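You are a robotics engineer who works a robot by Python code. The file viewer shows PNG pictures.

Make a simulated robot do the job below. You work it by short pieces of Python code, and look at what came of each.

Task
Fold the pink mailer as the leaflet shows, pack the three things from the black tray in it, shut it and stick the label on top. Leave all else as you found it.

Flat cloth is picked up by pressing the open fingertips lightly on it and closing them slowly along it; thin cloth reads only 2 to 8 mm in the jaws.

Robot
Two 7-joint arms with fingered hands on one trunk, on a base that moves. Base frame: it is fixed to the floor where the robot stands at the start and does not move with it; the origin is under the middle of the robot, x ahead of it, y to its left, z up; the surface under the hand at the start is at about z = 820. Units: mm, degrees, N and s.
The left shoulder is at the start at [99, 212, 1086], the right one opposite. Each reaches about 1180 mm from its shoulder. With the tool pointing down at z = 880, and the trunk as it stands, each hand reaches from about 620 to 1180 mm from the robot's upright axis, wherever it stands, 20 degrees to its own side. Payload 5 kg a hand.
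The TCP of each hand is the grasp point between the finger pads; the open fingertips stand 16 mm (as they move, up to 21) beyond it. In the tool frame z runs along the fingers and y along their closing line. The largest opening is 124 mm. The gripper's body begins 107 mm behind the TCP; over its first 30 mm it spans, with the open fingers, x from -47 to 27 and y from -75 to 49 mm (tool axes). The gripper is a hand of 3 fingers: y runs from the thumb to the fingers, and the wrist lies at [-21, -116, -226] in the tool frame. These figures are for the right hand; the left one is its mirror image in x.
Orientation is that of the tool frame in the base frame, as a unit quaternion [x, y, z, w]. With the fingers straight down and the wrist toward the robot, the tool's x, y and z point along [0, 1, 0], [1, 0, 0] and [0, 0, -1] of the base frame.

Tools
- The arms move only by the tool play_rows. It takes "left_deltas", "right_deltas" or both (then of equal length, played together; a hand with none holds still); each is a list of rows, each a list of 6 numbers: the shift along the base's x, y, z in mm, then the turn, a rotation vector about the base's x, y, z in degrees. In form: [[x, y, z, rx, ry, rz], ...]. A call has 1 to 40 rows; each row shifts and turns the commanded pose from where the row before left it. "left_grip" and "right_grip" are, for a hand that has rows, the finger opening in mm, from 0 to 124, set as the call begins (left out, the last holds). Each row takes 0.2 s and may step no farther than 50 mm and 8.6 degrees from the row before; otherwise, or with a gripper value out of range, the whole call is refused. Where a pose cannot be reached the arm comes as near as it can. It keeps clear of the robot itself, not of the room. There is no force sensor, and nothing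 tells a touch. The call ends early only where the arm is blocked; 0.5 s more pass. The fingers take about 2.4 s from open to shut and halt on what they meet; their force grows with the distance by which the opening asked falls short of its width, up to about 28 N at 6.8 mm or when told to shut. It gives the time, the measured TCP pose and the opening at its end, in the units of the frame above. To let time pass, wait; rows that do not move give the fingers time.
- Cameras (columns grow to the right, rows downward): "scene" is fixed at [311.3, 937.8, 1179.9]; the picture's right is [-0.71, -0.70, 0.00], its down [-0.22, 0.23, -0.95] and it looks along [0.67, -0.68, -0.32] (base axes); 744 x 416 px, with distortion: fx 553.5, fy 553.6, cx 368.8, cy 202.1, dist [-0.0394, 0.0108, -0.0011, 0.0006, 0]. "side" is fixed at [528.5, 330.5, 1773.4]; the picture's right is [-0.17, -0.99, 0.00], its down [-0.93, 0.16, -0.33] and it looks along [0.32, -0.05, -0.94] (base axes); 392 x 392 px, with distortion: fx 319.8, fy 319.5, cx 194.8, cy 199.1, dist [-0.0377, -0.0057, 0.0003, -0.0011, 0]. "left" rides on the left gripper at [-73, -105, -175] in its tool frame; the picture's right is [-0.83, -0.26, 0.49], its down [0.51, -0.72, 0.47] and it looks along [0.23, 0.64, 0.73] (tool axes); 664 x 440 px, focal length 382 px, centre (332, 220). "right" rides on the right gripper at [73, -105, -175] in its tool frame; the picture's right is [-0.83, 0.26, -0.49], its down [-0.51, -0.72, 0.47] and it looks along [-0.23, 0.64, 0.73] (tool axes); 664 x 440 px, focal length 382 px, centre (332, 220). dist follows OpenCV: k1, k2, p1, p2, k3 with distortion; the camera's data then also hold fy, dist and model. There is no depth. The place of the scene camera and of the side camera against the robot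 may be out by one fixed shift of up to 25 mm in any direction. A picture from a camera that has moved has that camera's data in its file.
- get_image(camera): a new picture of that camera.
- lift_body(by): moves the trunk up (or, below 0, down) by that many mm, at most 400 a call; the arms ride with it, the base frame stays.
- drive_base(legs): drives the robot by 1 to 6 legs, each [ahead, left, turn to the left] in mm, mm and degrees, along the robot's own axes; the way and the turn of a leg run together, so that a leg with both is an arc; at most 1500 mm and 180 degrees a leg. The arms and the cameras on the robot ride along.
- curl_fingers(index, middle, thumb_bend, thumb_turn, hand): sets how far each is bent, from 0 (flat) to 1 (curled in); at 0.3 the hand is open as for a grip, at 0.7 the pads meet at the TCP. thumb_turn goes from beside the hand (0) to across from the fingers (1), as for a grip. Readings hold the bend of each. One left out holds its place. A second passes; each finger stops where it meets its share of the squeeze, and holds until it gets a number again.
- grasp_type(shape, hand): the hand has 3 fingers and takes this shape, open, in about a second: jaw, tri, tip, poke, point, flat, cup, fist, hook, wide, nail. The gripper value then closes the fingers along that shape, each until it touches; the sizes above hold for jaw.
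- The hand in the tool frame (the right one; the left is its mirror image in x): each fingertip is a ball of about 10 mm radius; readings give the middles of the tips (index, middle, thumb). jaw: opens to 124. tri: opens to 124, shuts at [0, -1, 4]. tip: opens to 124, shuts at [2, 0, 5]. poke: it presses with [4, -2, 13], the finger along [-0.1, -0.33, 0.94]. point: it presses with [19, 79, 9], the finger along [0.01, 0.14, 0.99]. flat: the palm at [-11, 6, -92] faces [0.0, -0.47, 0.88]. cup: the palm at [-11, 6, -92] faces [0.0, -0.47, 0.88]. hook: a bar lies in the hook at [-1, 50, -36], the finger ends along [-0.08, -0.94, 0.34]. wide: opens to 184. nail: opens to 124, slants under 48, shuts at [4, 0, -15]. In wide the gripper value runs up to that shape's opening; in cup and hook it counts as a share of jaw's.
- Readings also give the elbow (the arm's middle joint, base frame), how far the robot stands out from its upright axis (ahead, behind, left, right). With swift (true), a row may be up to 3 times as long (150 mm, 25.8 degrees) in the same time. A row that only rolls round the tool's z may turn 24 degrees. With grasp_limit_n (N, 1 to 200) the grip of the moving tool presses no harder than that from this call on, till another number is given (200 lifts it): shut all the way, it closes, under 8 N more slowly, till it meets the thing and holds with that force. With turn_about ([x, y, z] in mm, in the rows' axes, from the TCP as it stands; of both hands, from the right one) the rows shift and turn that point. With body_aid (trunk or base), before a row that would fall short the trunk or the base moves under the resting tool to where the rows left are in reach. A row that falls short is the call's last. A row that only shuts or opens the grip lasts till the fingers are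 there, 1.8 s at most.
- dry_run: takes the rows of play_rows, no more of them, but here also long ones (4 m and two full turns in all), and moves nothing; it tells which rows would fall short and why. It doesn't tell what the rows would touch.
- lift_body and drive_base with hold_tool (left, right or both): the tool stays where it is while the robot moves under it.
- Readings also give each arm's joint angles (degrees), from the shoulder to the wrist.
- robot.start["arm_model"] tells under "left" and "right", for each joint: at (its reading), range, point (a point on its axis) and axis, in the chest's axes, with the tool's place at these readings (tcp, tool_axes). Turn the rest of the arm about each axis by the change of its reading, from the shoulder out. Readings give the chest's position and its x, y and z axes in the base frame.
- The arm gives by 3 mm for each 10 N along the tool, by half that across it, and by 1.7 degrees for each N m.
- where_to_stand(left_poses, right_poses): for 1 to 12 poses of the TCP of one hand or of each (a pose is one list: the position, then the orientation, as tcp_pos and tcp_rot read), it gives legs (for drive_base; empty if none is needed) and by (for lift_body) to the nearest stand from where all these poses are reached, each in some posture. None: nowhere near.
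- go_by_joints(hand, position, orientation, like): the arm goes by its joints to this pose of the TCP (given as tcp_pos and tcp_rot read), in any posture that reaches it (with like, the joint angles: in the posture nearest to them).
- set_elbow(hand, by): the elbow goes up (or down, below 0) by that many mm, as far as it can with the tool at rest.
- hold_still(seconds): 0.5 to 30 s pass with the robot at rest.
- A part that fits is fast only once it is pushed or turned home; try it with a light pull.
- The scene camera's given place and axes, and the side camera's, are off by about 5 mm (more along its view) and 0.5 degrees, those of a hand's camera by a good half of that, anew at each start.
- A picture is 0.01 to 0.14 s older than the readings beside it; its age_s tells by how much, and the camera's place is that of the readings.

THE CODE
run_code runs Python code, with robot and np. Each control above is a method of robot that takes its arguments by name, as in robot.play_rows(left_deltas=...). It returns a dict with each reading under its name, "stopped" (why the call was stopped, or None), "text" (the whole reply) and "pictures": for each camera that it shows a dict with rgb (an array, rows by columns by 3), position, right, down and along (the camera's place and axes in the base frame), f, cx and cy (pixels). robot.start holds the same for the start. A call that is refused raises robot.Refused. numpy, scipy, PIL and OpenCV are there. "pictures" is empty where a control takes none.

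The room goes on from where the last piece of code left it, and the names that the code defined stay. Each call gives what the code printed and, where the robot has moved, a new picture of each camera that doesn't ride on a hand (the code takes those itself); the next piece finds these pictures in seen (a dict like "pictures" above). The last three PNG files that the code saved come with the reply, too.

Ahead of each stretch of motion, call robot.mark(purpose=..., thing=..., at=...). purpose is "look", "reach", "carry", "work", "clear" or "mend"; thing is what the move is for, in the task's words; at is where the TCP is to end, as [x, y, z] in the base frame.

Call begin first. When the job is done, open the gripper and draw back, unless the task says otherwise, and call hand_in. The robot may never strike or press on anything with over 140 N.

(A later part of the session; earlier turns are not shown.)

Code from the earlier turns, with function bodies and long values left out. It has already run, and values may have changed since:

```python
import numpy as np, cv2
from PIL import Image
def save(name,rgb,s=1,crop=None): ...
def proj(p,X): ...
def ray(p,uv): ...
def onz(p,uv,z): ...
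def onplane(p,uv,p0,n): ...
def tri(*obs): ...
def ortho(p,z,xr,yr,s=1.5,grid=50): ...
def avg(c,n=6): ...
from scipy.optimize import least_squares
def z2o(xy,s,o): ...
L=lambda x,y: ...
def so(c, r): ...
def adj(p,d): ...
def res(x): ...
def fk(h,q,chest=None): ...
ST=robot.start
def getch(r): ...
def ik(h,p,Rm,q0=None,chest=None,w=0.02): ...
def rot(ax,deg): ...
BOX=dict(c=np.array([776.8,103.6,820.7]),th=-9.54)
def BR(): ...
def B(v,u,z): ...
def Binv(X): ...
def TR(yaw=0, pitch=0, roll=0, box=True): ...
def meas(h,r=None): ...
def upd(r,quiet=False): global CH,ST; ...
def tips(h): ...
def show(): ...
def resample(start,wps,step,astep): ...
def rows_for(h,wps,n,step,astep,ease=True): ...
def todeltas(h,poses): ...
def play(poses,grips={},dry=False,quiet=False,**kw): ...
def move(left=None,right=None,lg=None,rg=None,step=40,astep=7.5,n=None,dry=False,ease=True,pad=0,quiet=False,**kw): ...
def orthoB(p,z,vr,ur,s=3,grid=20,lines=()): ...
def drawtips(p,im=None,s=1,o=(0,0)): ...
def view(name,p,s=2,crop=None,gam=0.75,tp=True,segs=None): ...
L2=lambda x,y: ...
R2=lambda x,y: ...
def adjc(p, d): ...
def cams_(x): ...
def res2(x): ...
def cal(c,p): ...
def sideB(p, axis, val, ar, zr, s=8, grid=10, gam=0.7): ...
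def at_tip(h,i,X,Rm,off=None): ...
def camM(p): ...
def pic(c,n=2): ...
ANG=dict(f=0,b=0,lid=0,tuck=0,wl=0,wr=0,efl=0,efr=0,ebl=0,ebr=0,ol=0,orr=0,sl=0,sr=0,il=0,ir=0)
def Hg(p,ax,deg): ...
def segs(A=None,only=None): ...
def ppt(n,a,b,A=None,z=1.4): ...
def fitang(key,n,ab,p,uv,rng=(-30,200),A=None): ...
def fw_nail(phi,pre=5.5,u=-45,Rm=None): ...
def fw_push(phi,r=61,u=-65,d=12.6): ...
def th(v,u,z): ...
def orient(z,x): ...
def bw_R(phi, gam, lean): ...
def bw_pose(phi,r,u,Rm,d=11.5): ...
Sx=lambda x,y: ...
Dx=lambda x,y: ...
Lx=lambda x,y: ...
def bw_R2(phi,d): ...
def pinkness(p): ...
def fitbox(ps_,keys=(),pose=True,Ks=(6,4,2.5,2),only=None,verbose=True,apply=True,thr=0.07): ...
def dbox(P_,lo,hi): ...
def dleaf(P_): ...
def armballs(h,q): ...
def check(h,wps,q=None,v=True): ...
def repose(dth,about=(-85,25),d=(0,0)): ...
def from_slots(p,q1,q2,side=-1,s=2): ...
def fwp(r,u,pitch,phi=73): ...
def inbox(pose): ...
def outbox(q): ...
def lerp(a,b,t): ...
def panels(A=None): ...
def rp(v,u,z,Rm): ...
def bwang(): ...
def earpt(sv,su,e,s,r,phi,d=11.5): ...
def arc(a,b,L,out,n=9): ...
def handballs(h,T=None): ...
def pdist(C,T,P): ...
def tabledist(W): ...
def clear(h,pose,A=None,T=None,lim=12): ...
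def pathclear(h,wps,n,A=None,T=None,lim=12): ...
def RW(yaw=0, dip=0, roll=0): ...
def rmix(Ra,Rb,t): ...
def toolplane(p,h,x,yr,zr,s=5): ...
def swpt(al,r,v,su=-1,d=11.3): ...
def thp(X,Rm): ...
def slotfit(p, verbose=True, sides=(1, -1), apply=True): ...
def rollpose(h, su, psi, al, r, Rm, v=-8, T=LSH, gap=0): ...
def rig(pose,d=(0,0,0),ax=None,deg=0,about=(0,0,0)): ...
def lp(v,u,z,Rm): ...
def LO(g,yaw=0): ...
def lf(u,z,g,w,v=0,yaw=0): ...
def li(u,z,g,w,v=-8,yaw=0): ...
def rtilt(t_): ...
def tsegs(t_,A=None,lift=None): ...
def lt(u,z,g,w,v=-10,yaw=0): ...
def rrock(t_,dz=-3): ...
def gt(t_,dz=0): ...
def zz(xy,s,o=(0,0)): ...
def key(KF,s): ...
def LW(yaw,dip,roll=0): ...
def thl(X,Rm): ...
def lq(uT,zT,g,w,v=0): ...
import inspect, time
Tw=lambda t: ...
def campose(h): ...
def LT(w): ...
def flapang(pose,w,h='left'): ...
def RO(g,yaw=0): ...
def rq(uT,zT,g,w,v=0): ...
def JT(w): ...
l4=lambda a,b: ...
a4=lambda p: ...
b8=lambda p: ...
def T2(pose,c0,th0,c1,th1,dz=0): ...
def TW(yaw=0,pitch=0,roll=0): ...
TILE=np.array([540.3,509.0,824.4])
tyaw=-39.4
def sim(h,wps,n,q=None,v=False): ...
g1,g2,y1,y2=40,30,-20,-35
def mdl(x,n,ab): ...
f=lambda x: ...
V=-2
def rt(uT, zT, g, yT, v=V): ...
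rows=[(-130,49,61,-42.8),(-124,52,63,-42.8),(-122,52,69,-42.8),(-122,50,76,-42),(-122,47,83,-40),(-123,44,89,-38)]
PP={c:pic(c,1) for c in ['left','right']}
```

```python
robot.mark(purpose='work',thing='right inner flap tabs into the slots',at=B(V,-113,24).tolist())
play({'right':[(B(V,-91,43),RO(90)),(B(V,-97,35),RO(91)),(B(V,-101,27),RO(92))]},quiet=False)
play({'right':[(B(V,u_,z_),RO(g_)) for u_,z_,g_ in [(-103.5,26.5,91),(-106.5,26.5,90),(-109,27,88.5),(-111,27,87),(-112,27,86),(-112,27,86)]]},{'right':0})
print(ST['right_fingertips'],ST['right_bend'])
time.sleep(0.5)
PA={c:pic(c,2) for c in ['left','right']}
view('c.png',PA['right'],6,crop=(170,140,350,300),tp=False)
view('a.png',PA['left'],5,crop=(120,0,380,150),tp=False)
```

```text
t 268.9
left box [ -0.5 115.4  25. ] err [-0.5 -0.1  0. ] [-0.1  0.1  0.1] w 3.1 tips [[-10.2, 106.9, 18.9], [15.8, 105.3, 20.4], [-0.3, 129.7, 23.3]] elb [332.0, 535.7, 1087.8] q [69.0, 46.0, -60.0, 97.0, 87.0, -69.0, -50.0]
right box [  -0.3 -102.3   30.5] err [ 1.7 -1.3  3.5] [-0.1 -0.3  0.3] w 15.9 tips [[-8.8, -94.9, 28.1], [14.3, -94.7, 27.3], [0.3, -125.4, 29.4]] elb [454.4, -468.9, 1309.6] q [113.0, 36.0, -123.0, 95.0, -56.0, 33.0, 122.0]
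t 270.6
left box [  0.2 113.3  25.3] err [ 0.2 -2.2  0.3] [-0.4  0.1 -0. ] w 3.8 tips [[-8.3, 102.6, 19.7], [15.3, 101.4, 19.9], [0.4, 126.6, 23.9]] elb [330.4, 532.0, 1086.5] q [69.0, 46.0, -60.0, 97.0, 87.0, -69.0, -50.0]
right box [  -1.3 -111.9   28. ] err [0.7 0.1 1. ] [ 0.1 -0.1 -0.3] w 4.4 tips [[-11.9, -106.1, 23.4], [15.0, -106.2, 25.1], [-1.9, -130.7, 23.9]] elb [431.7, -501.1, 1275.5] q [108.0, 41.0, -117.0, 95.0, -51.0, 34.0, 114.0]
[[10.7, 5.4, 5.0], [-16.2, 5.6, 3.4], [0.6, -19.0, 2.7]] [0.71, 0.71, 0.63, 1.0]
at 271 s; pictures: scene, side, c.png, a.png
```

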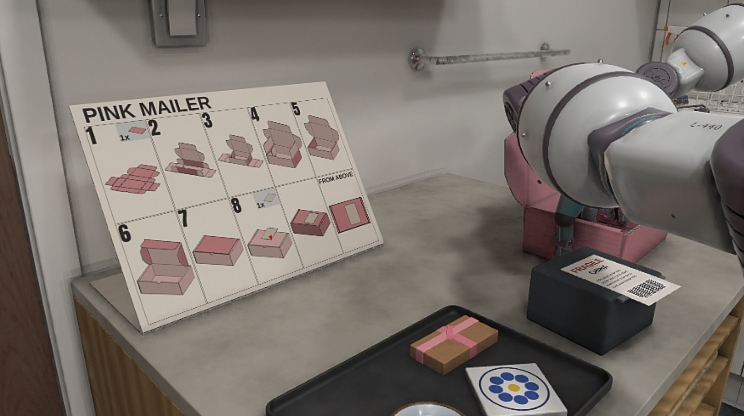

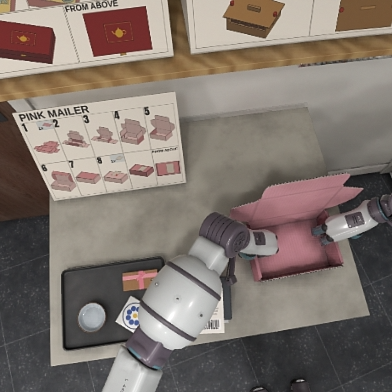

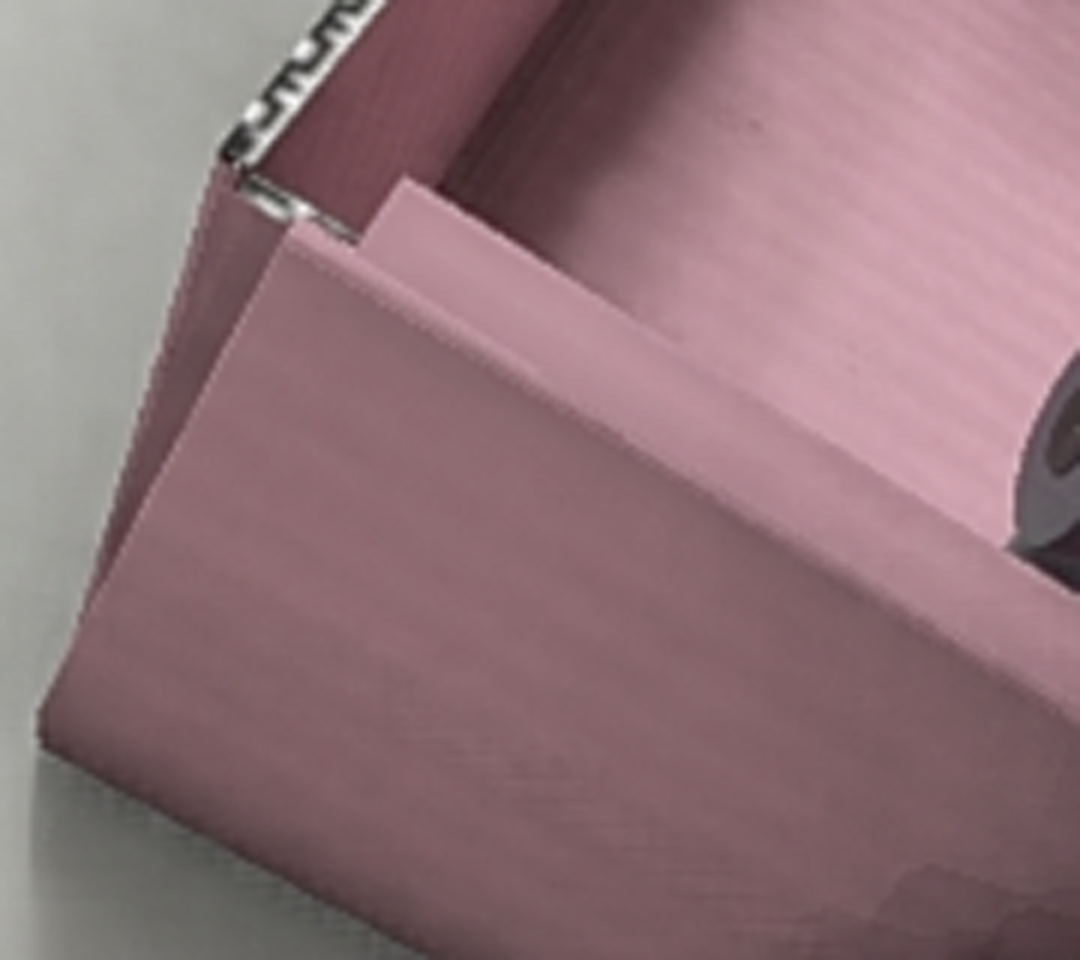

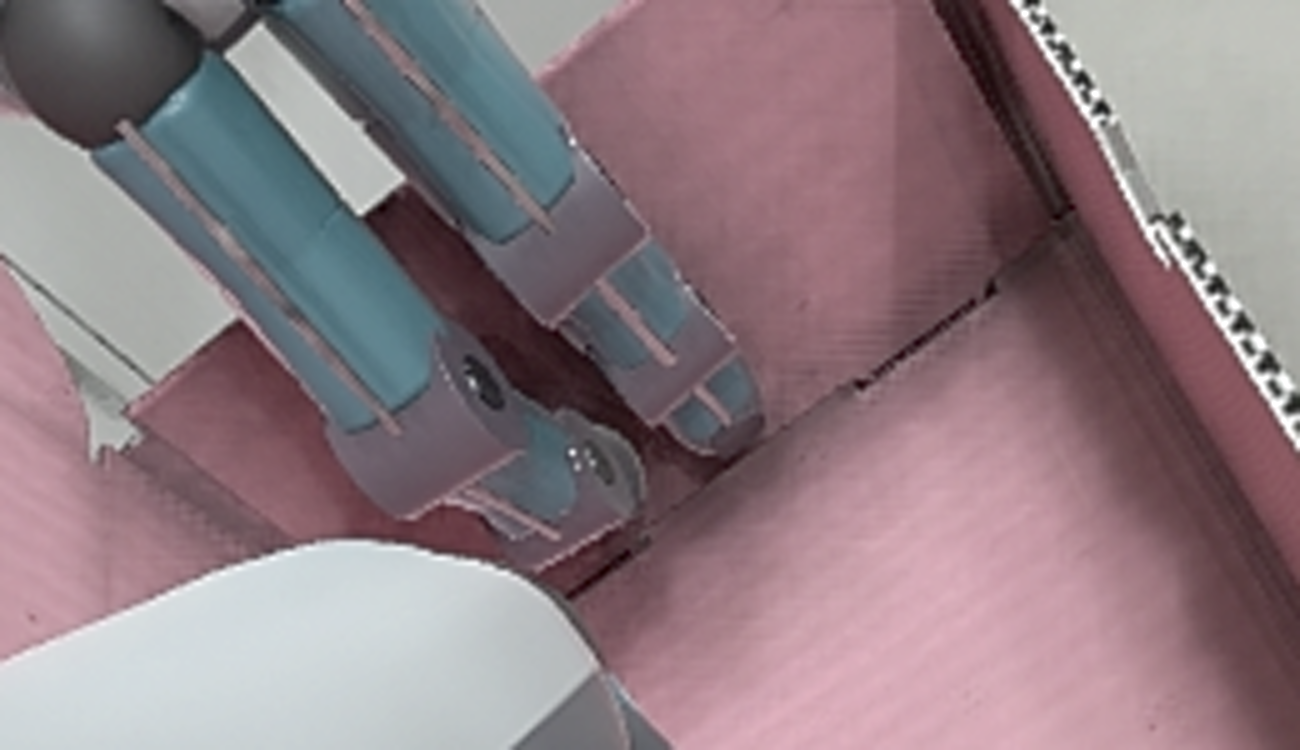

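```python
play({'right':[(B(V,u_,z_),RO(g_)) for u_,z_,g_ in [(-111,26,90),(-110.5,24.5,94),(-110.5,23,98)]]})
print(ST['right_fingertips'],ST['right_bend'])
PB={c:pic(c,2) for c in ['left','right']}
view('c.png',PB['right'],6,crop=(150,140,330,300),tp=False)
view('a.png',PB['left'],5,crop=(120,0,380,150),tp=False)
```

```text
t 271.5
left box [ -0.8 114.2  24.7] err [-0.8 -1.3 -0.3] [-0.4  0.1 -0. ] w 3.8 tips [[-9.3, 103.5, 19.1], [14.3, 102.3, 19.3], [-1.3, 126.6, 22.4]] elb [331.9, 531.8, 1083.0] q [69.0, 46.0, -60.0, 97.0, 87.0, -69.0, -50.0]
right box [  -1.  -108.7   27.3] err [1.  1.8 4.3] [ 0.5 -0.1  0.1] w 4.9 tips [[-10.8, -104.0, 22.7], [13.0, -104.2, 24.0], [-2.5, -128.0, 26.5]] elb [468.1, -450.1, 1329.4] q [116.0, 33.0, -127.0, 95.0, -59.0, 34.0, 128.0]
[[9.8, 5.3, 3.9], [-14.0, 4.9, 2.7], [1.5, -19.0, 3.3]] [0.71, 0.71, 0.63, 1.0]
at 272 s; pictures: scene, side, c.png, a.png
```

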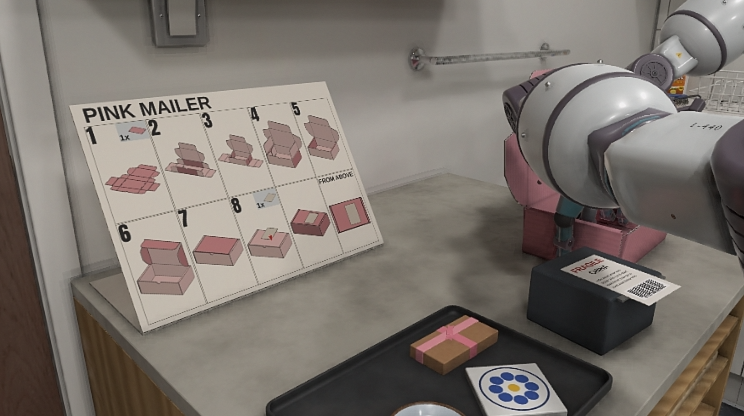

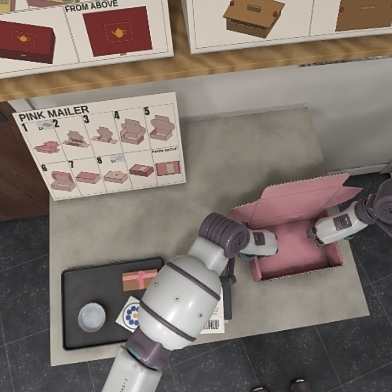

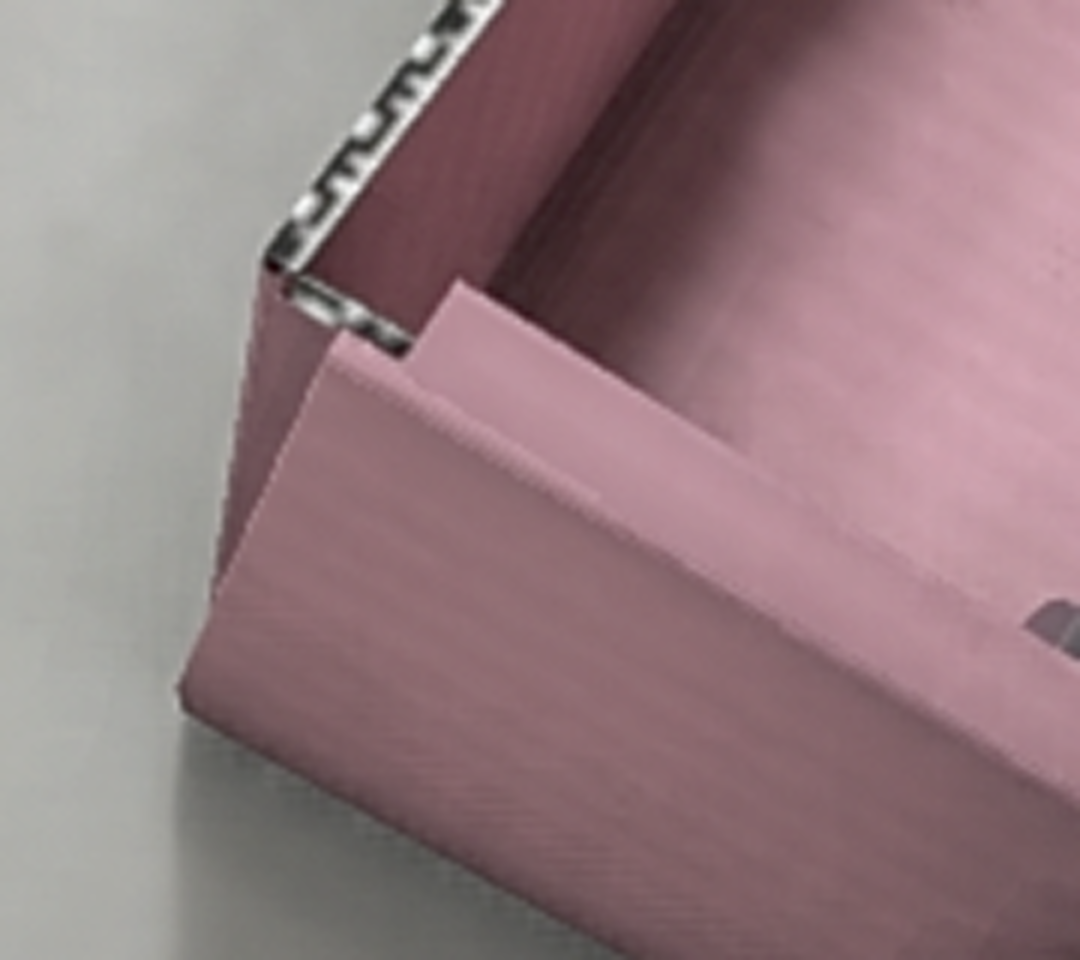

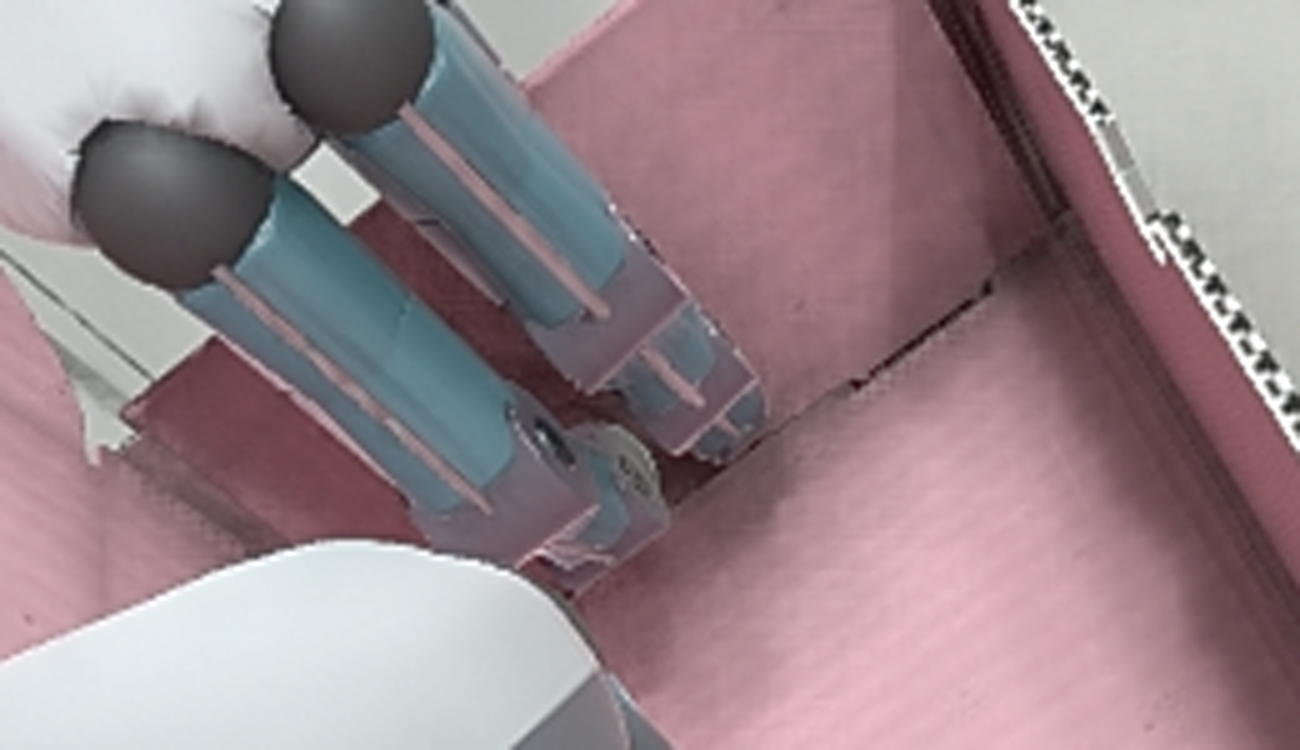

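```python
robot.mark(purpose='clear',thing='right side wall of the pink mailer',at=B(V,-115,25).tolist())
play({'right':[(B(V,u_,z_),RO(98)) for u_,z_ in [(-111,23),(-112.5,23.5),(-114,24),(-114.5,24),(-114.5,24)]]},{'right':20})
print(ST['right_fingertips'],ST['right_bend'])
time.sleep(0.5)
PC={c:pic(c,2) for c in ['left','right']}
view('c.png',PC['right'],6,crop=(150,140,330,300),tp=False)
view('a.png',PC['left'],5,crop=(120,0,380,150),tp=False)
```

```text
t 273.6
left box [ -0.2 116.1  24.5] err [-0.2  0.6 -0.5] [-0.2  0.1  0.1] w 3.8 tips [[-8.7, 105.4, 18.9], [14.9, 104.2, 19.1], [-0.7, 129.6, 22.9]] elb [331.9, 532.6, 1086.6] q [69.0, 46.0, -60.0, 97.0, 87.0, -69.0, -50.0]
right box [   1.1 -114.8   25.1] err [ 3.1 -0.3  1.1] [ 0.2 -0.1  0.2] w 20.8 tips [[-8.5, -95.8, 17.4], [17.0, -96.6, 17.1], [1.2, -137.8, 23.3]] elb [461.8, -454.2, 1332.9] q [116.0, 34.0, -127.0, 95.0, -60.0, 34.0, 127.0]
[[9.5, 19.9, 5.0], [-16.0, 19.1, 5.5], [-0.1, -22.6, 4.9]] [0.64, 0.64, 0.63, 1.0]
at 274 s; pictures: scene, side, c.png, a.png
```

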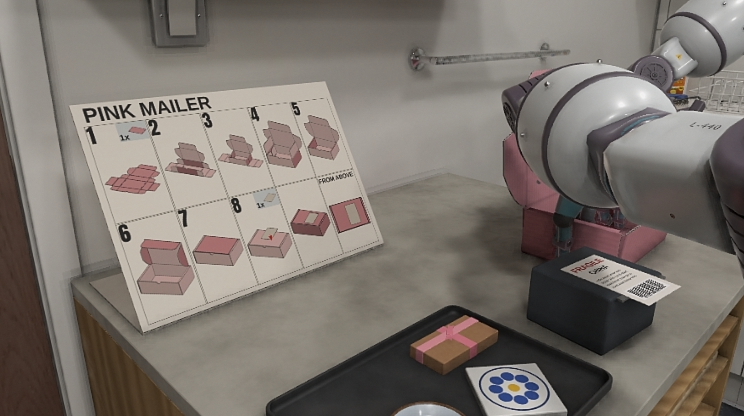

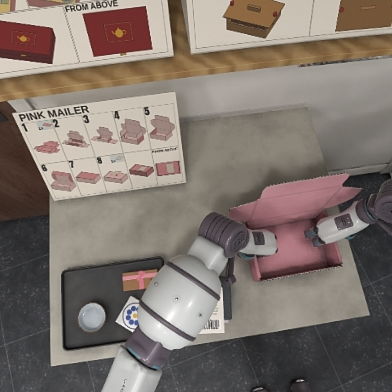

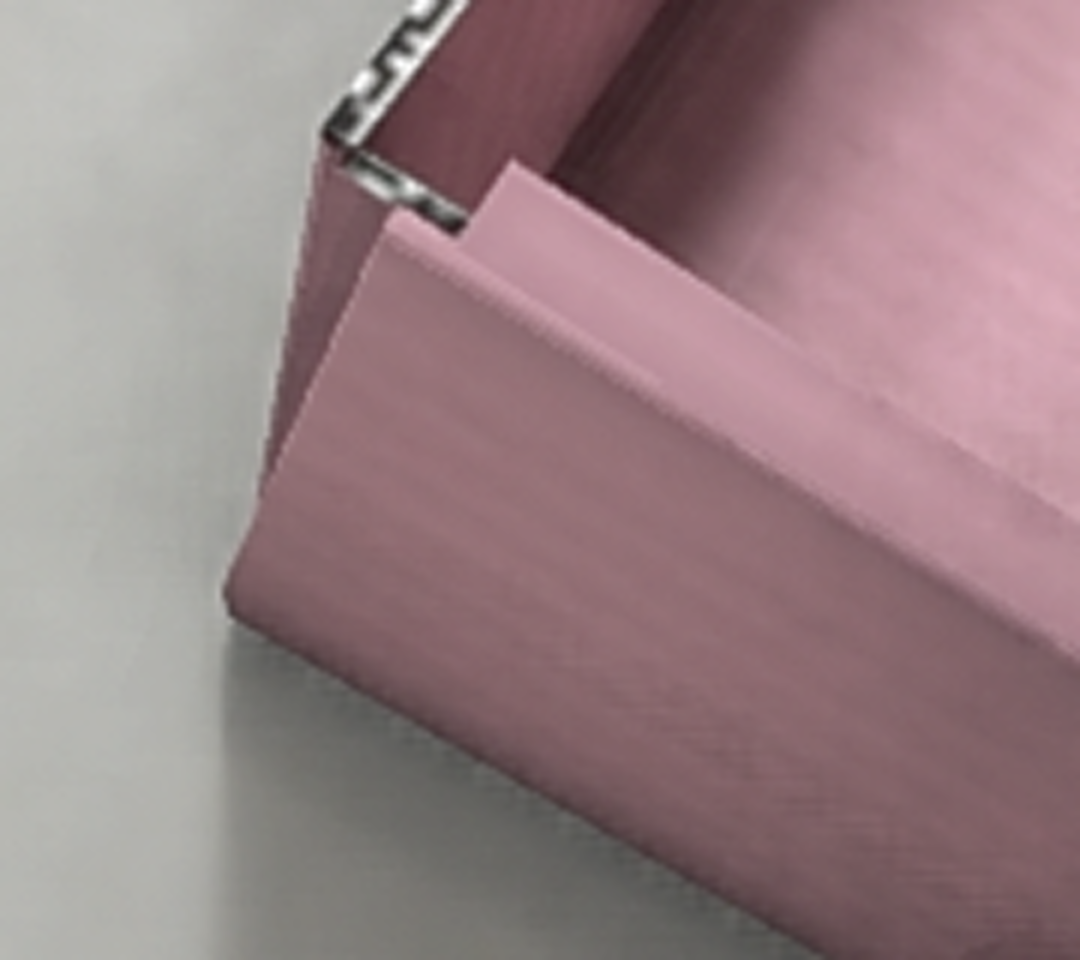

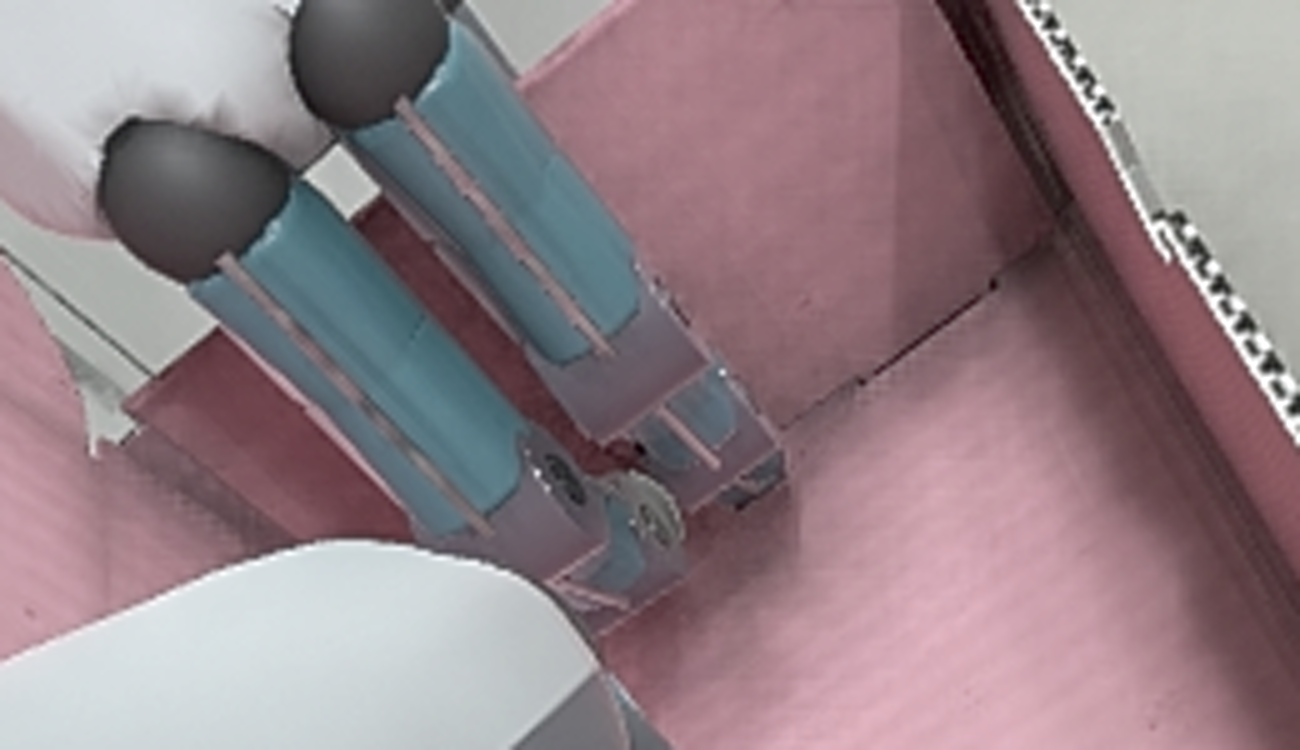

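```python
robot.mark(purpose='clear',thing='side walls of the pink mailer',at=B(0,118,112).tolist())
PL=[(B(0,u_,25),LO(95)) for u_ in (116,116.3,116.5,116.5,116.5)]
PR=[(B(V,-115,z_),RO(g_)) for z_,g_ in [(26,97),(36,94),(58,90),(86,86),(108,82)]]
play({'left':PL,'right':PR},{'left':34,'right':34})
PC={c:pic(c,1) for c in ['left','right']}
view('c.png',PC['right'],2); view('a.png',PC['left'],2)
```

```text
t 275.1
left box [ -1.4 116.6  24.4] err [-1.4  0.1 -0.6] [0.  0.2 0.2] w 32.5 tips [[-10.2, 90.3, 16.9], [14.5, 89.7, 17.6], [-1.5, 144.8, 23.1]] elb [330.7, 535.0, 1088.7] q [69.0, 46.0, -60.0, 97.0, 87.0, -69.0, -50.0]
right box [  -0.6 -115.8  107.9] err [ 1.4 -0.8 -0.1] [-0.3 -0.2  0.1] w 33.3 tips [[-10.1, -88.2, 106.9], [15.4, -88.5, 107.3], [-0.2, -143.1, 100.2]] elb [412.9, -527.2, 1308.0] q [112.0, 45.0, -114.0, 98.0, -48.0, 38.0, 114.0]
at 275 s; pictures: scene, side, c.png, a.png
```

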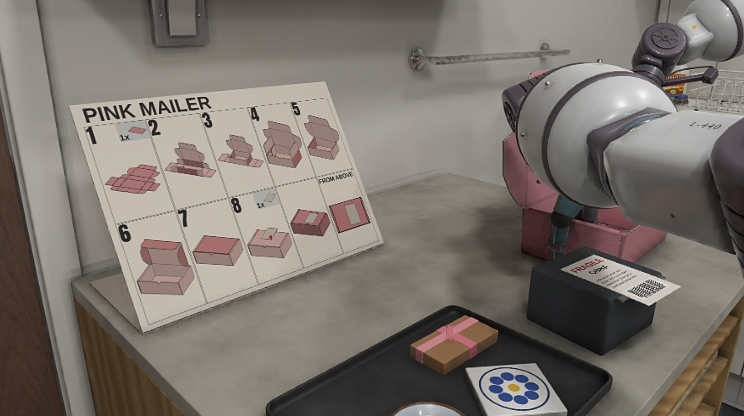

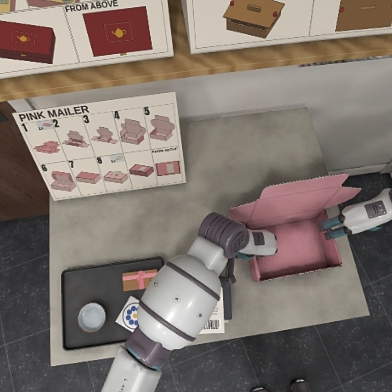

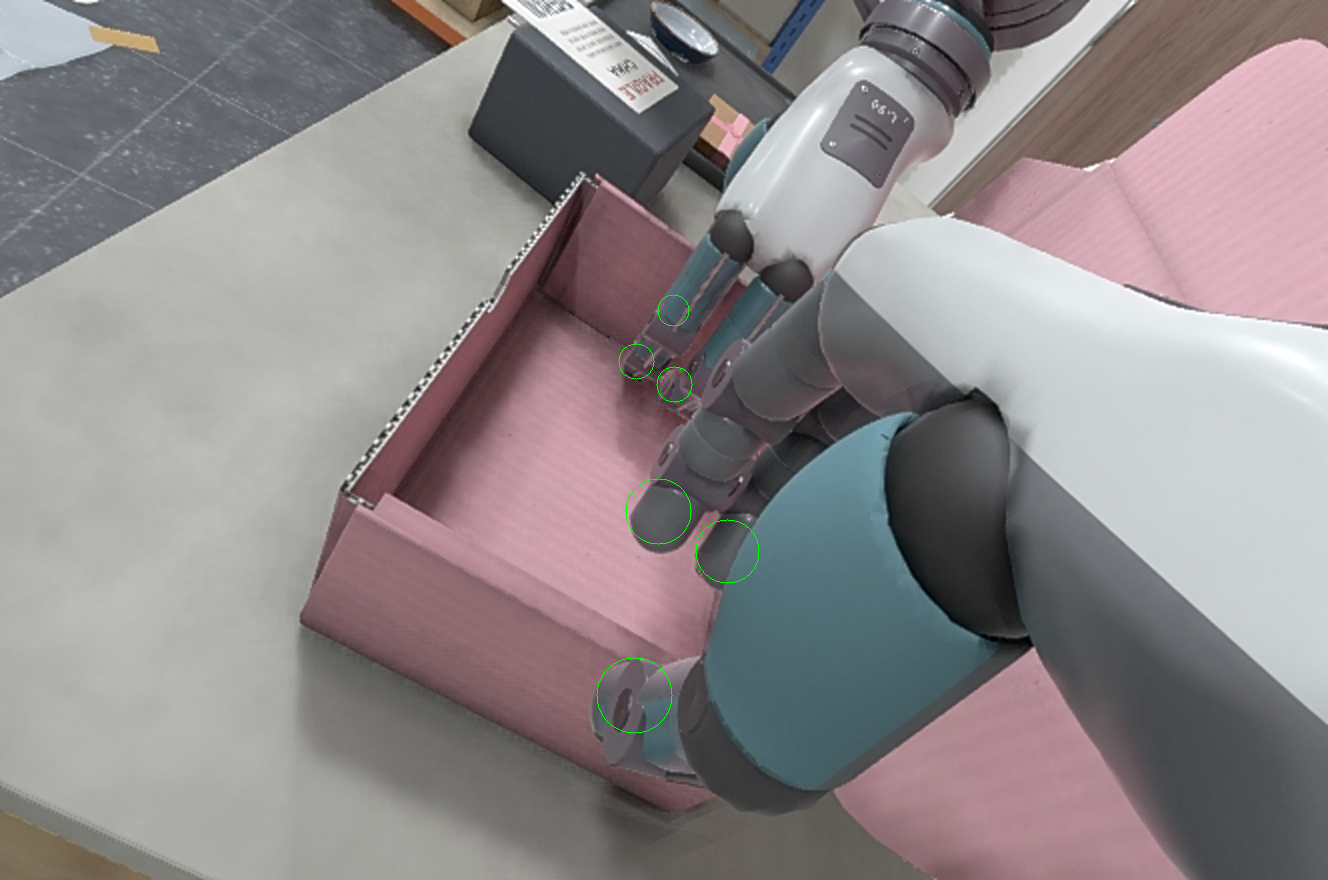

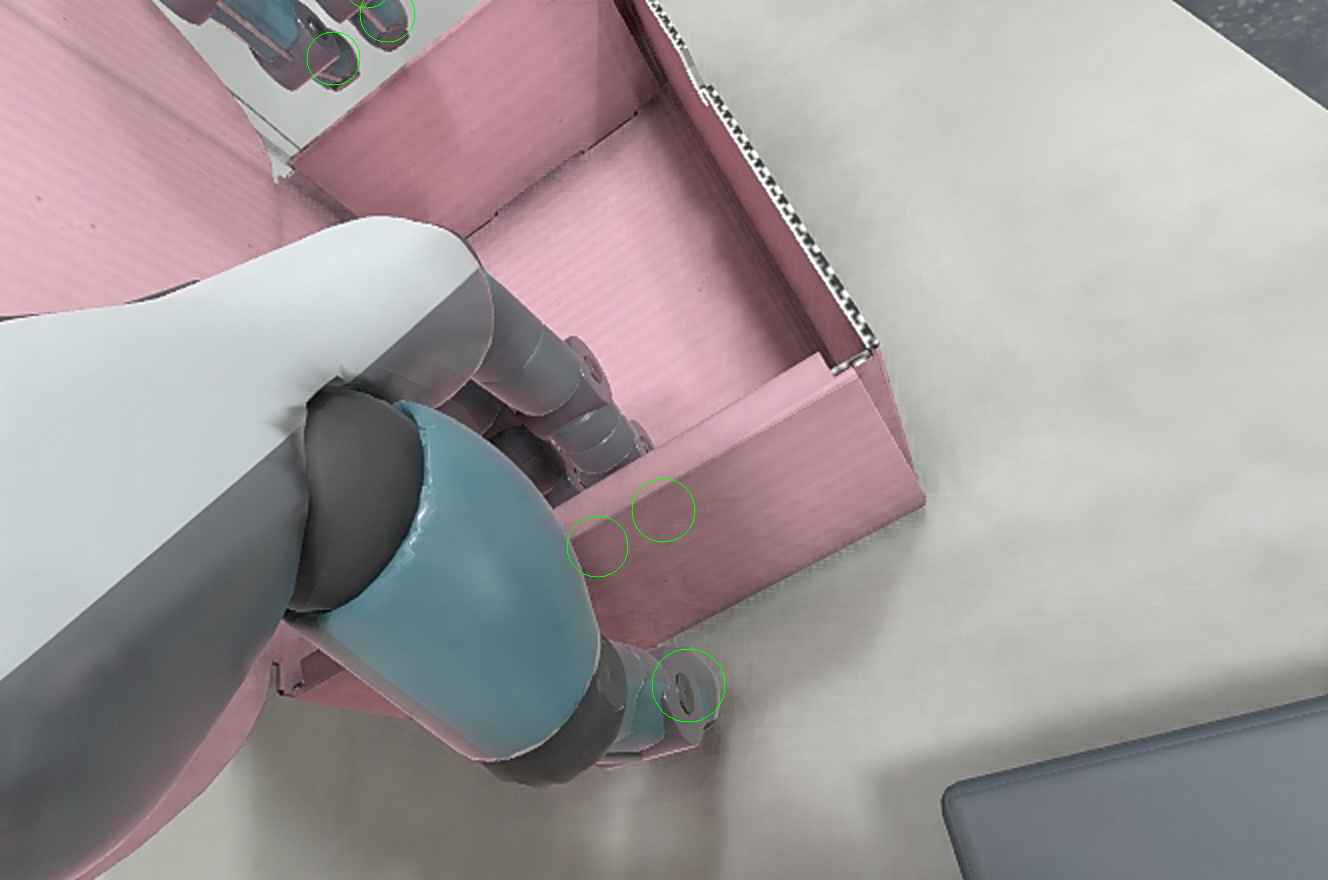

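```python
L_,R_p=PC['left'],PC['right']
obs=[(L_,(927,501),'base',(-78,119.5)),(L_,(879,346),'f',(-153.2,116)),(L_,(636,114),'base',(-56.5,-110.7)),(L_,(584,153),'base',(-25,-110.7)),(L_,(497,213),'base',(25,-110.7)),(L_,(856,374),'ol',(-78.3,194.7)),
     (R_p,(342,489),'f',(-153.2,-116)),(R_p,(584,173),'f',(-153.2,116)),(R_p,(300,620),'base',(-78,-119.5)),(R_p,(356,506),'or',(-78.3,-194.7)),(R_p,(597,175),'ol',(-78.3,194.7)),(R_p,(669,811),'or',(78.3,-194.7))]
s=least_squares(f,[0,0,0,90,180,84,90]); print(s.x.round(1),s.fun.round(1))
x=s.x; BOX['c']=B(x[0],x[1],0); BOX['th']+=x[2]; ANG.update(orr=90,sr=90,ir=89,f=x[5],ol=90,b=88); print(BOX)
RWT=TR(0,0,35)
upL=[(B(0,117,60),LO(92)),(B(0,122,110),LO(90))]
wl=upL+[(np.array([635,215,965.]),rmix(LO(90),TW(tyaw),.15)),(np.array([570,420,965.]),rmix(LO(90),TW(tyaw),.75)),(TILE+[0,0,70],TW(tyaw))]
wr=[(B(-8,-160,140),rot([0,0,1],y1/2)@RO(66)),(B(-10,-225,160),rot([0,0,1],y1)@rmix(RO(g1),TR(0,0,90-g1),.2)),(B(-5,-250,175),rot([0,0,1],y2)@rmix(RO(g2),TR(0,0,90-g2),.75)),(B(35,-240,190),RWT)]
print(sim('right',wr,22),sim('left',wl,22))
for h,w_ in (('left',wl),('right',wr)):
    for k,p_ in enumerate(rows_for(h,w_,22,40,7.5)):
        c=clear(h,p_,None,JT(min(90,34+10*k)),lim=12)
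        if c: print(h,k,c)
check('left',wl);
```

```text
[   -6.9     0.3    -2.9    81.3 -1471.2    86.5    90.4] [  0.4   2.4  -4.2   4.7   8.2  -2.2   6.   -2.1   7.3  -2.8  -0.9   0.7  -6.4  -6.3   1.1   0.7  -9.4  -4.9 -21.1   8.7  -0.3   1.   54.7 -10.6]
{'c': array([651.95,  41.24, 820.  ]), 'th': np.float64(-1.5506921232632216)}
(array([ 48.,  55., -28., 117.,  60., -58.,  55.]), array([ 214., -595., 1069.]), 11) (array([ 52.,  92., -57., 108., 107., -32., -38.]), array([  74.,  690., 1309.]), 3)
[  0. 117.  60.] [ 70.  47. -58.  98.  92. -71. -53.] err 0.0 elb [ 331.  540. 1098.] {}
[ -0. 122. 110.] [ 72.  48. -56. 100.  95. -73. -52.] err 0.0 elb [ 332.  550. 1115.] {}
[-22. 173. 145.] [ 71.  56. -53. 105.  97. -71. -46.] err 0.0 elb [ 289.  594. 1143.] {}
[-92. 376. 145.] [ 64.  86. -56. 112. 103. -48. -36.] err 0.0 elb [ 112.  686. 1273.] {}
[-124.  465.   74.] [ 58.  92. -63. 108. 107. -33. -37.] err 0.0 elb [  73.  690. 1306.] {}
at 275 s; pictures: none, as the robot has not moved
```

```python
obs=obs[:-1]+[(R_p,(669,811),'base',(78,-119.5))]
f2=lambda y:f(np.r_[y[:4],180,y[4:]])
s=least_squares(f2,[0,0,0,90,84,90]); print(s.x.round(1),s.fun.round(1))
x=s.x; BOX['c']=B(x[0],x[1],0); BOX['th']+=x[2]; ANG.update(f=x[4]); print(BOX); show()
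```

```text
[ 2.9  1.1  1.6 90.1 85.1 89.6] [ 0.2  0.3 -0.9 -0.   2.6  1.3  0.8  1.8  2.6  1.8  0.2  0.1 -0.4 -0.4 -1.1  0.  -1.8  1.   0.6  0.4 -0.7  0.8  2.2  1.3]
{'c': array([654.88,  42.26, 820.  ]), 'th': np.float64(0.07629641648657093)}
t 275.1
left box [ -0.  115.4  24.4] err [-1.4  0.1 -0.6] [0.  0.2 0.2] w 32.5 tips [[-8.2, 88.9, 16.9], [16.5, 88.8, 17.6], [-0.7, 143.6, 23.1]] elb [330.7, 535.0, 1088.7] q [69.0, 46.0, -60.0, 97.0, 87.0, -69.0, -50.0]
right box [   5.9 -117.   107.9] err [ 1.5 -0.8 -0.1] [-0.3 -0.2  0.1] w 33.3 tips [[-4.3, -89.5, 106.9], [21.2, -89.3, 107.3], [6.8, -144.2, 100.2]] elb [412.9, -527.2, 1308.0] q [112.0, 45.0, -114.0, 98.0, -48.0, 38.0, 114.0]
at 275 s; pictures: none, as the robot has not moved
```

```python
RWT=TR(0,0,35)
upL=[(B(0,116.5,60),LO(92)),(B(0,121,110),LO(90))]
wl=upL+[(np.array([635,215,965.]),rmix(LO(90),TW(tyaw),.15)),(np.array([570,420,965.]),rmix(LO(90),TW(tyaw),.75)),(TILE+[0,0,70],TW(tyaw))]
wr=[(B(-4,-160,140),rot([0,0,1],y1/2)@RO(66)),(B(-10,-225,160),rot([0,0,1],y1)@rmix(RO(g1),TR(0,0,90-g1),.2)),(B(-5,-250,175),rot([0,0,1],y2)@rmix(RO(g2),TR(0,0,90-g2),.75)),(B(35,-240,190),RWT)]
robot.mark(purpose='reach',thing='tile',at=(TILE+[0,0,15]).tolist())
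PL=rows_for('left',wl,21,40,7.5); PR=rows_for('right',wr,21,40,7.5)
play({'left':PL,'right':PR},{'left':92,'right':80})
PP={c:pic(c,2) for c in ['scene','side','left','right']}
tc=np.array([[596.4,515,833.3],[545.7,452.4,833.3],[484.4,502.8,833.3],[534.5,565.9,833.3]])
gc=np.array([[661,531.7,840.3],[656.1,430.8,840.3],[606.1,434,840.3],[611.2,533,840.3]])
an=np.linspace(0,2*np.pi,17)[:-1]; dc=np.c_[556+42*np.cos(an),626.7+42*np.sin(an),np.full(16,841)]
loop=lambda c:[(c[i],c[(i+1)%len(c)]) for i in range(len(c))]
view('a.png',PP['left'],2,segs=loop(tc)+loop(gc)+loop(dc)); view('c.png',PP['right'],2,segs=segs()); view('b.png',PP['scene'],2)
```

```text
t 279.8
left box [-114.1  465.3   73.5] err [-0.1 -1.6 -0.9] [-0.3  0.  -0.2] w 94.4 tips [[-76.7, 423.9, 68.6], [-60.9, 441.6, 69.4], [-157.5, 501.6, 69.0]] elb [74.0, 691.2, 1309.9] q [49.0, 92.0, -54.0, 108.0, 108.0, -32.0, -38.0]
right box [  36.6 -240.9  189.8] err [ 1.6 -0.9 -0.2] [-0.3  0.2 -0.1] w 78.9 tips [[85.5, -231.1, 190.8], [86.5, -252.2, 176.4], [-14.2, -239.0, 186.5]] elb [225.2, -577.0, 1056.5] q [48.0, 52.0, -27.0, 115.0, 62.0, -60.0, 50.0]
at 280 s; pictures: scene, side, a.png, c.png, b.png
```

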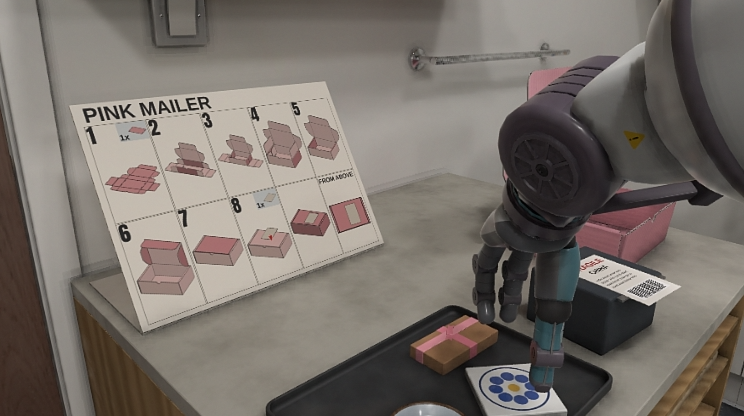

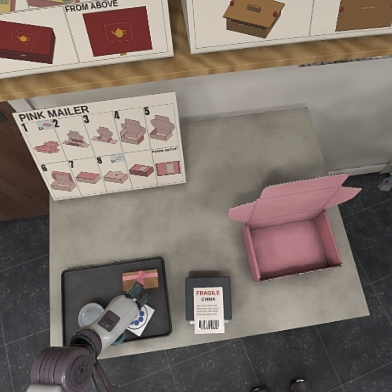

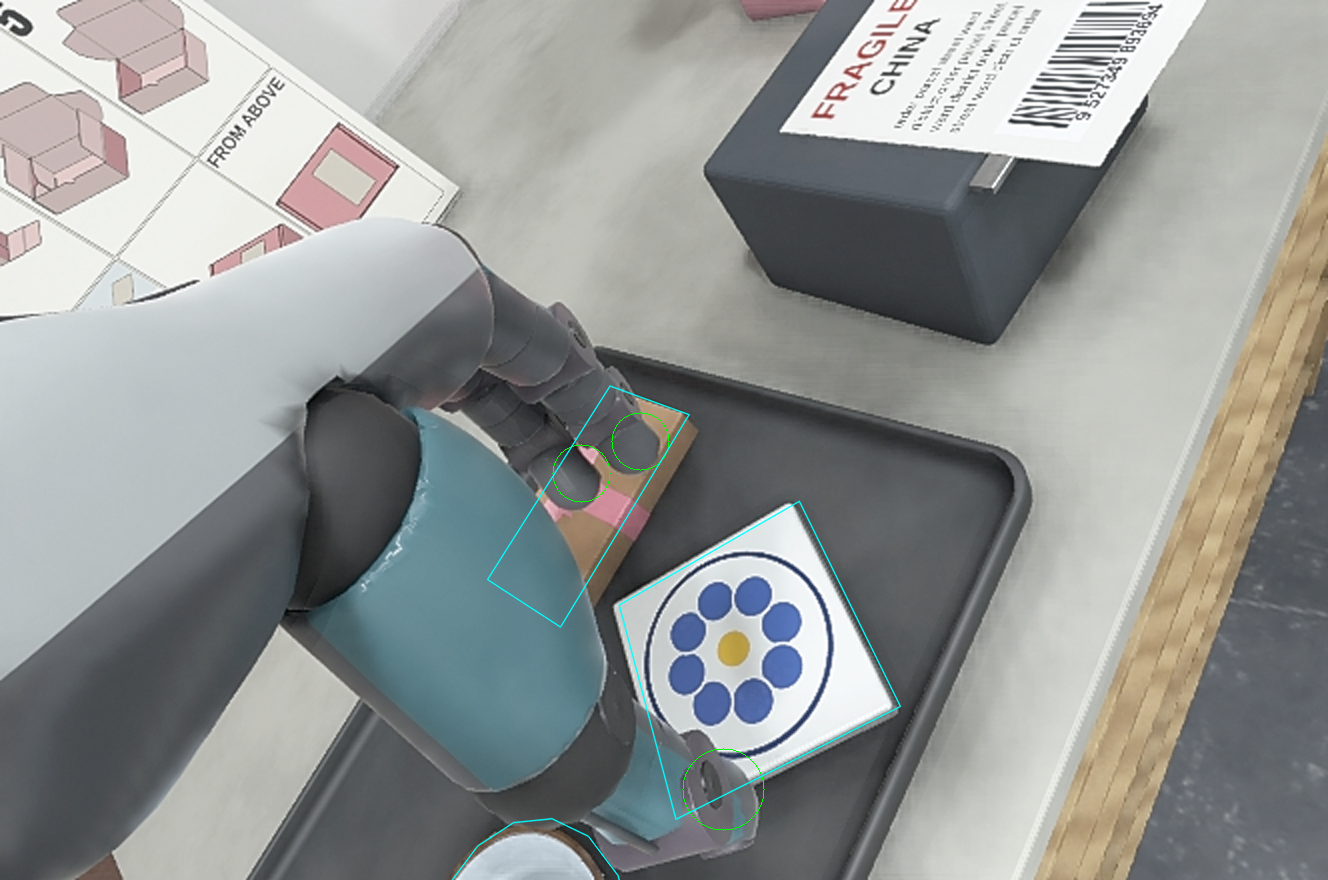

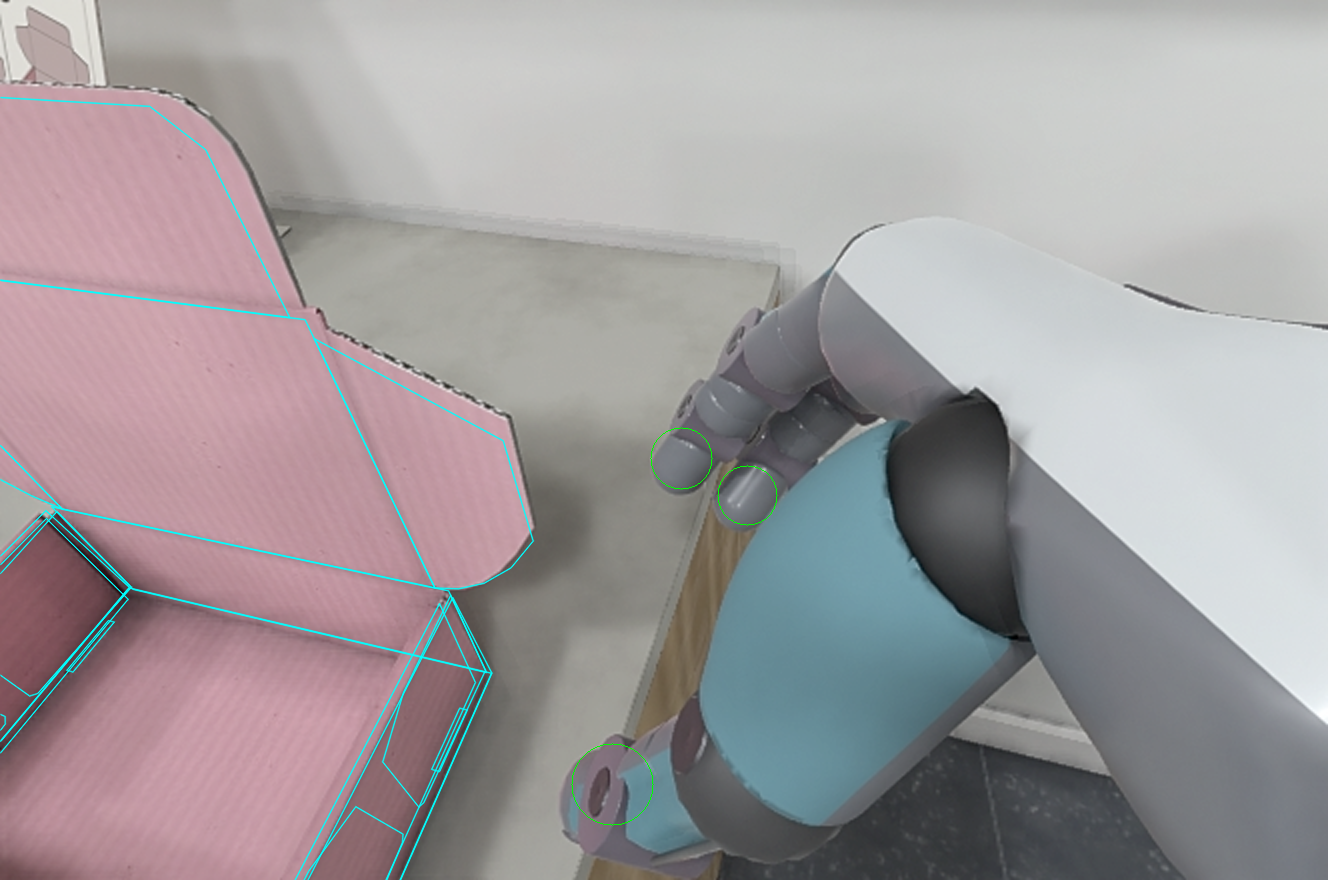

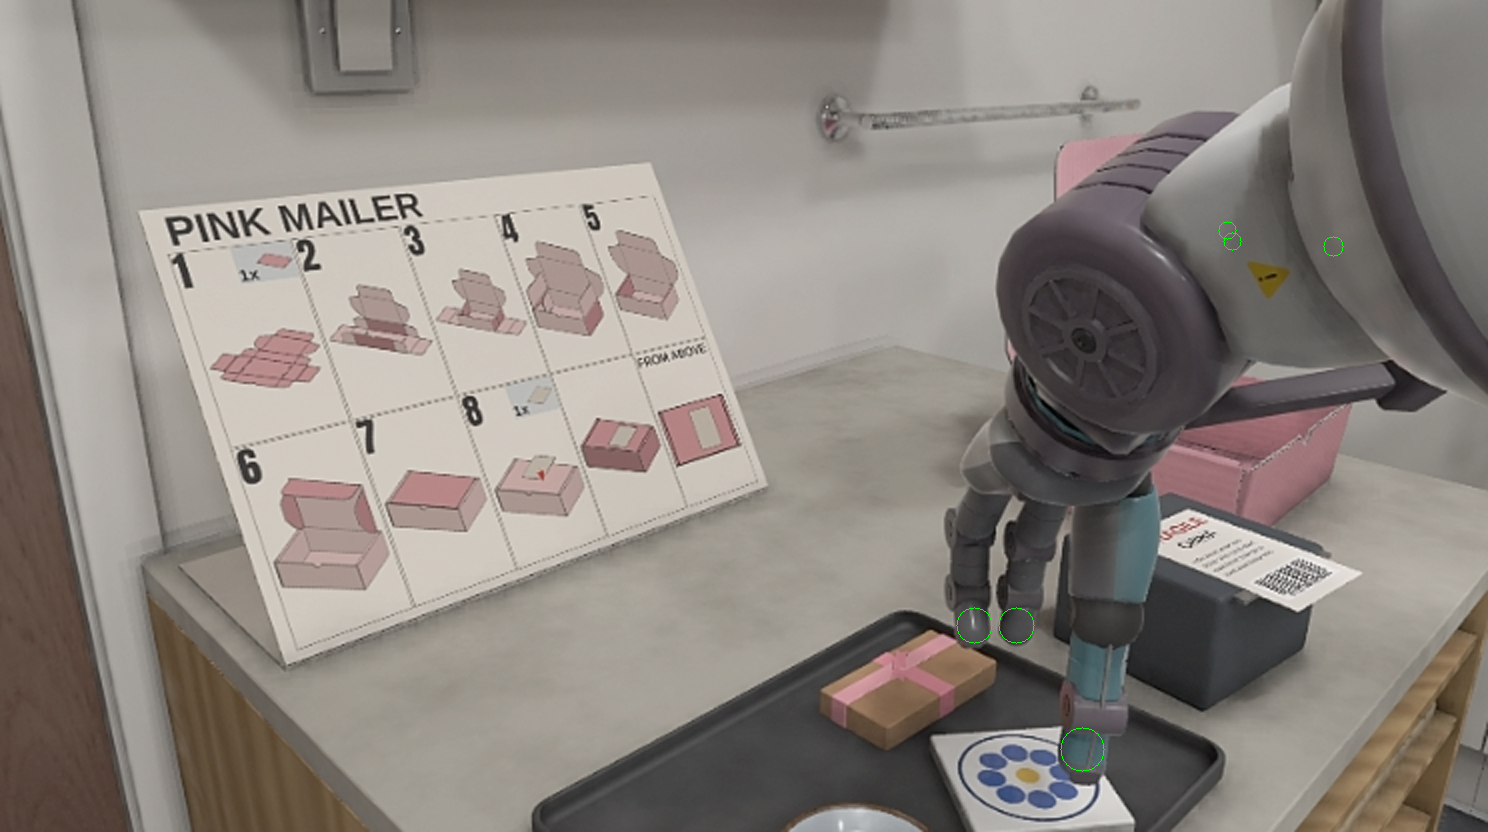

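```python
im=toolplane(PP['left'],'left',-11,(-110,0),(-140,30),s=5); im2=toolplane(PP['left'],'left',-19,(0,110),(-140,30),s=5)
Image.fromarray(np.hstack([im,im2])).save('a.png')
L_=PP['left']
for n,uv in [('tile right',(795,503)),('tile near',(896,708)),('tile far',(614,603)),('centre',(733,648))]: print(n,onz(L_,zz(uv,2),833.3).round(1))
print('gift',onz(L_,zz((688,414),2),840.3).round(1),onz(L_,zz((698,429),2),824.4).round(1))
print(ST['left_fingertips'])
```

```text
tile right [546.7 453.7 833.3]
tile near [485.2 503.8 833.3]
tile far [598.8 515.4 833.3]
centre [543.2 509.9 833.3]
gift [606.4 434.  840.3] [610.9 433.4 824.4]
[[-8.0, 55.1, 5.1], [15.7, 56.1, 4.2], [0.2, -56.6, 4.3]]
at 280 s; pictures: a.png
```

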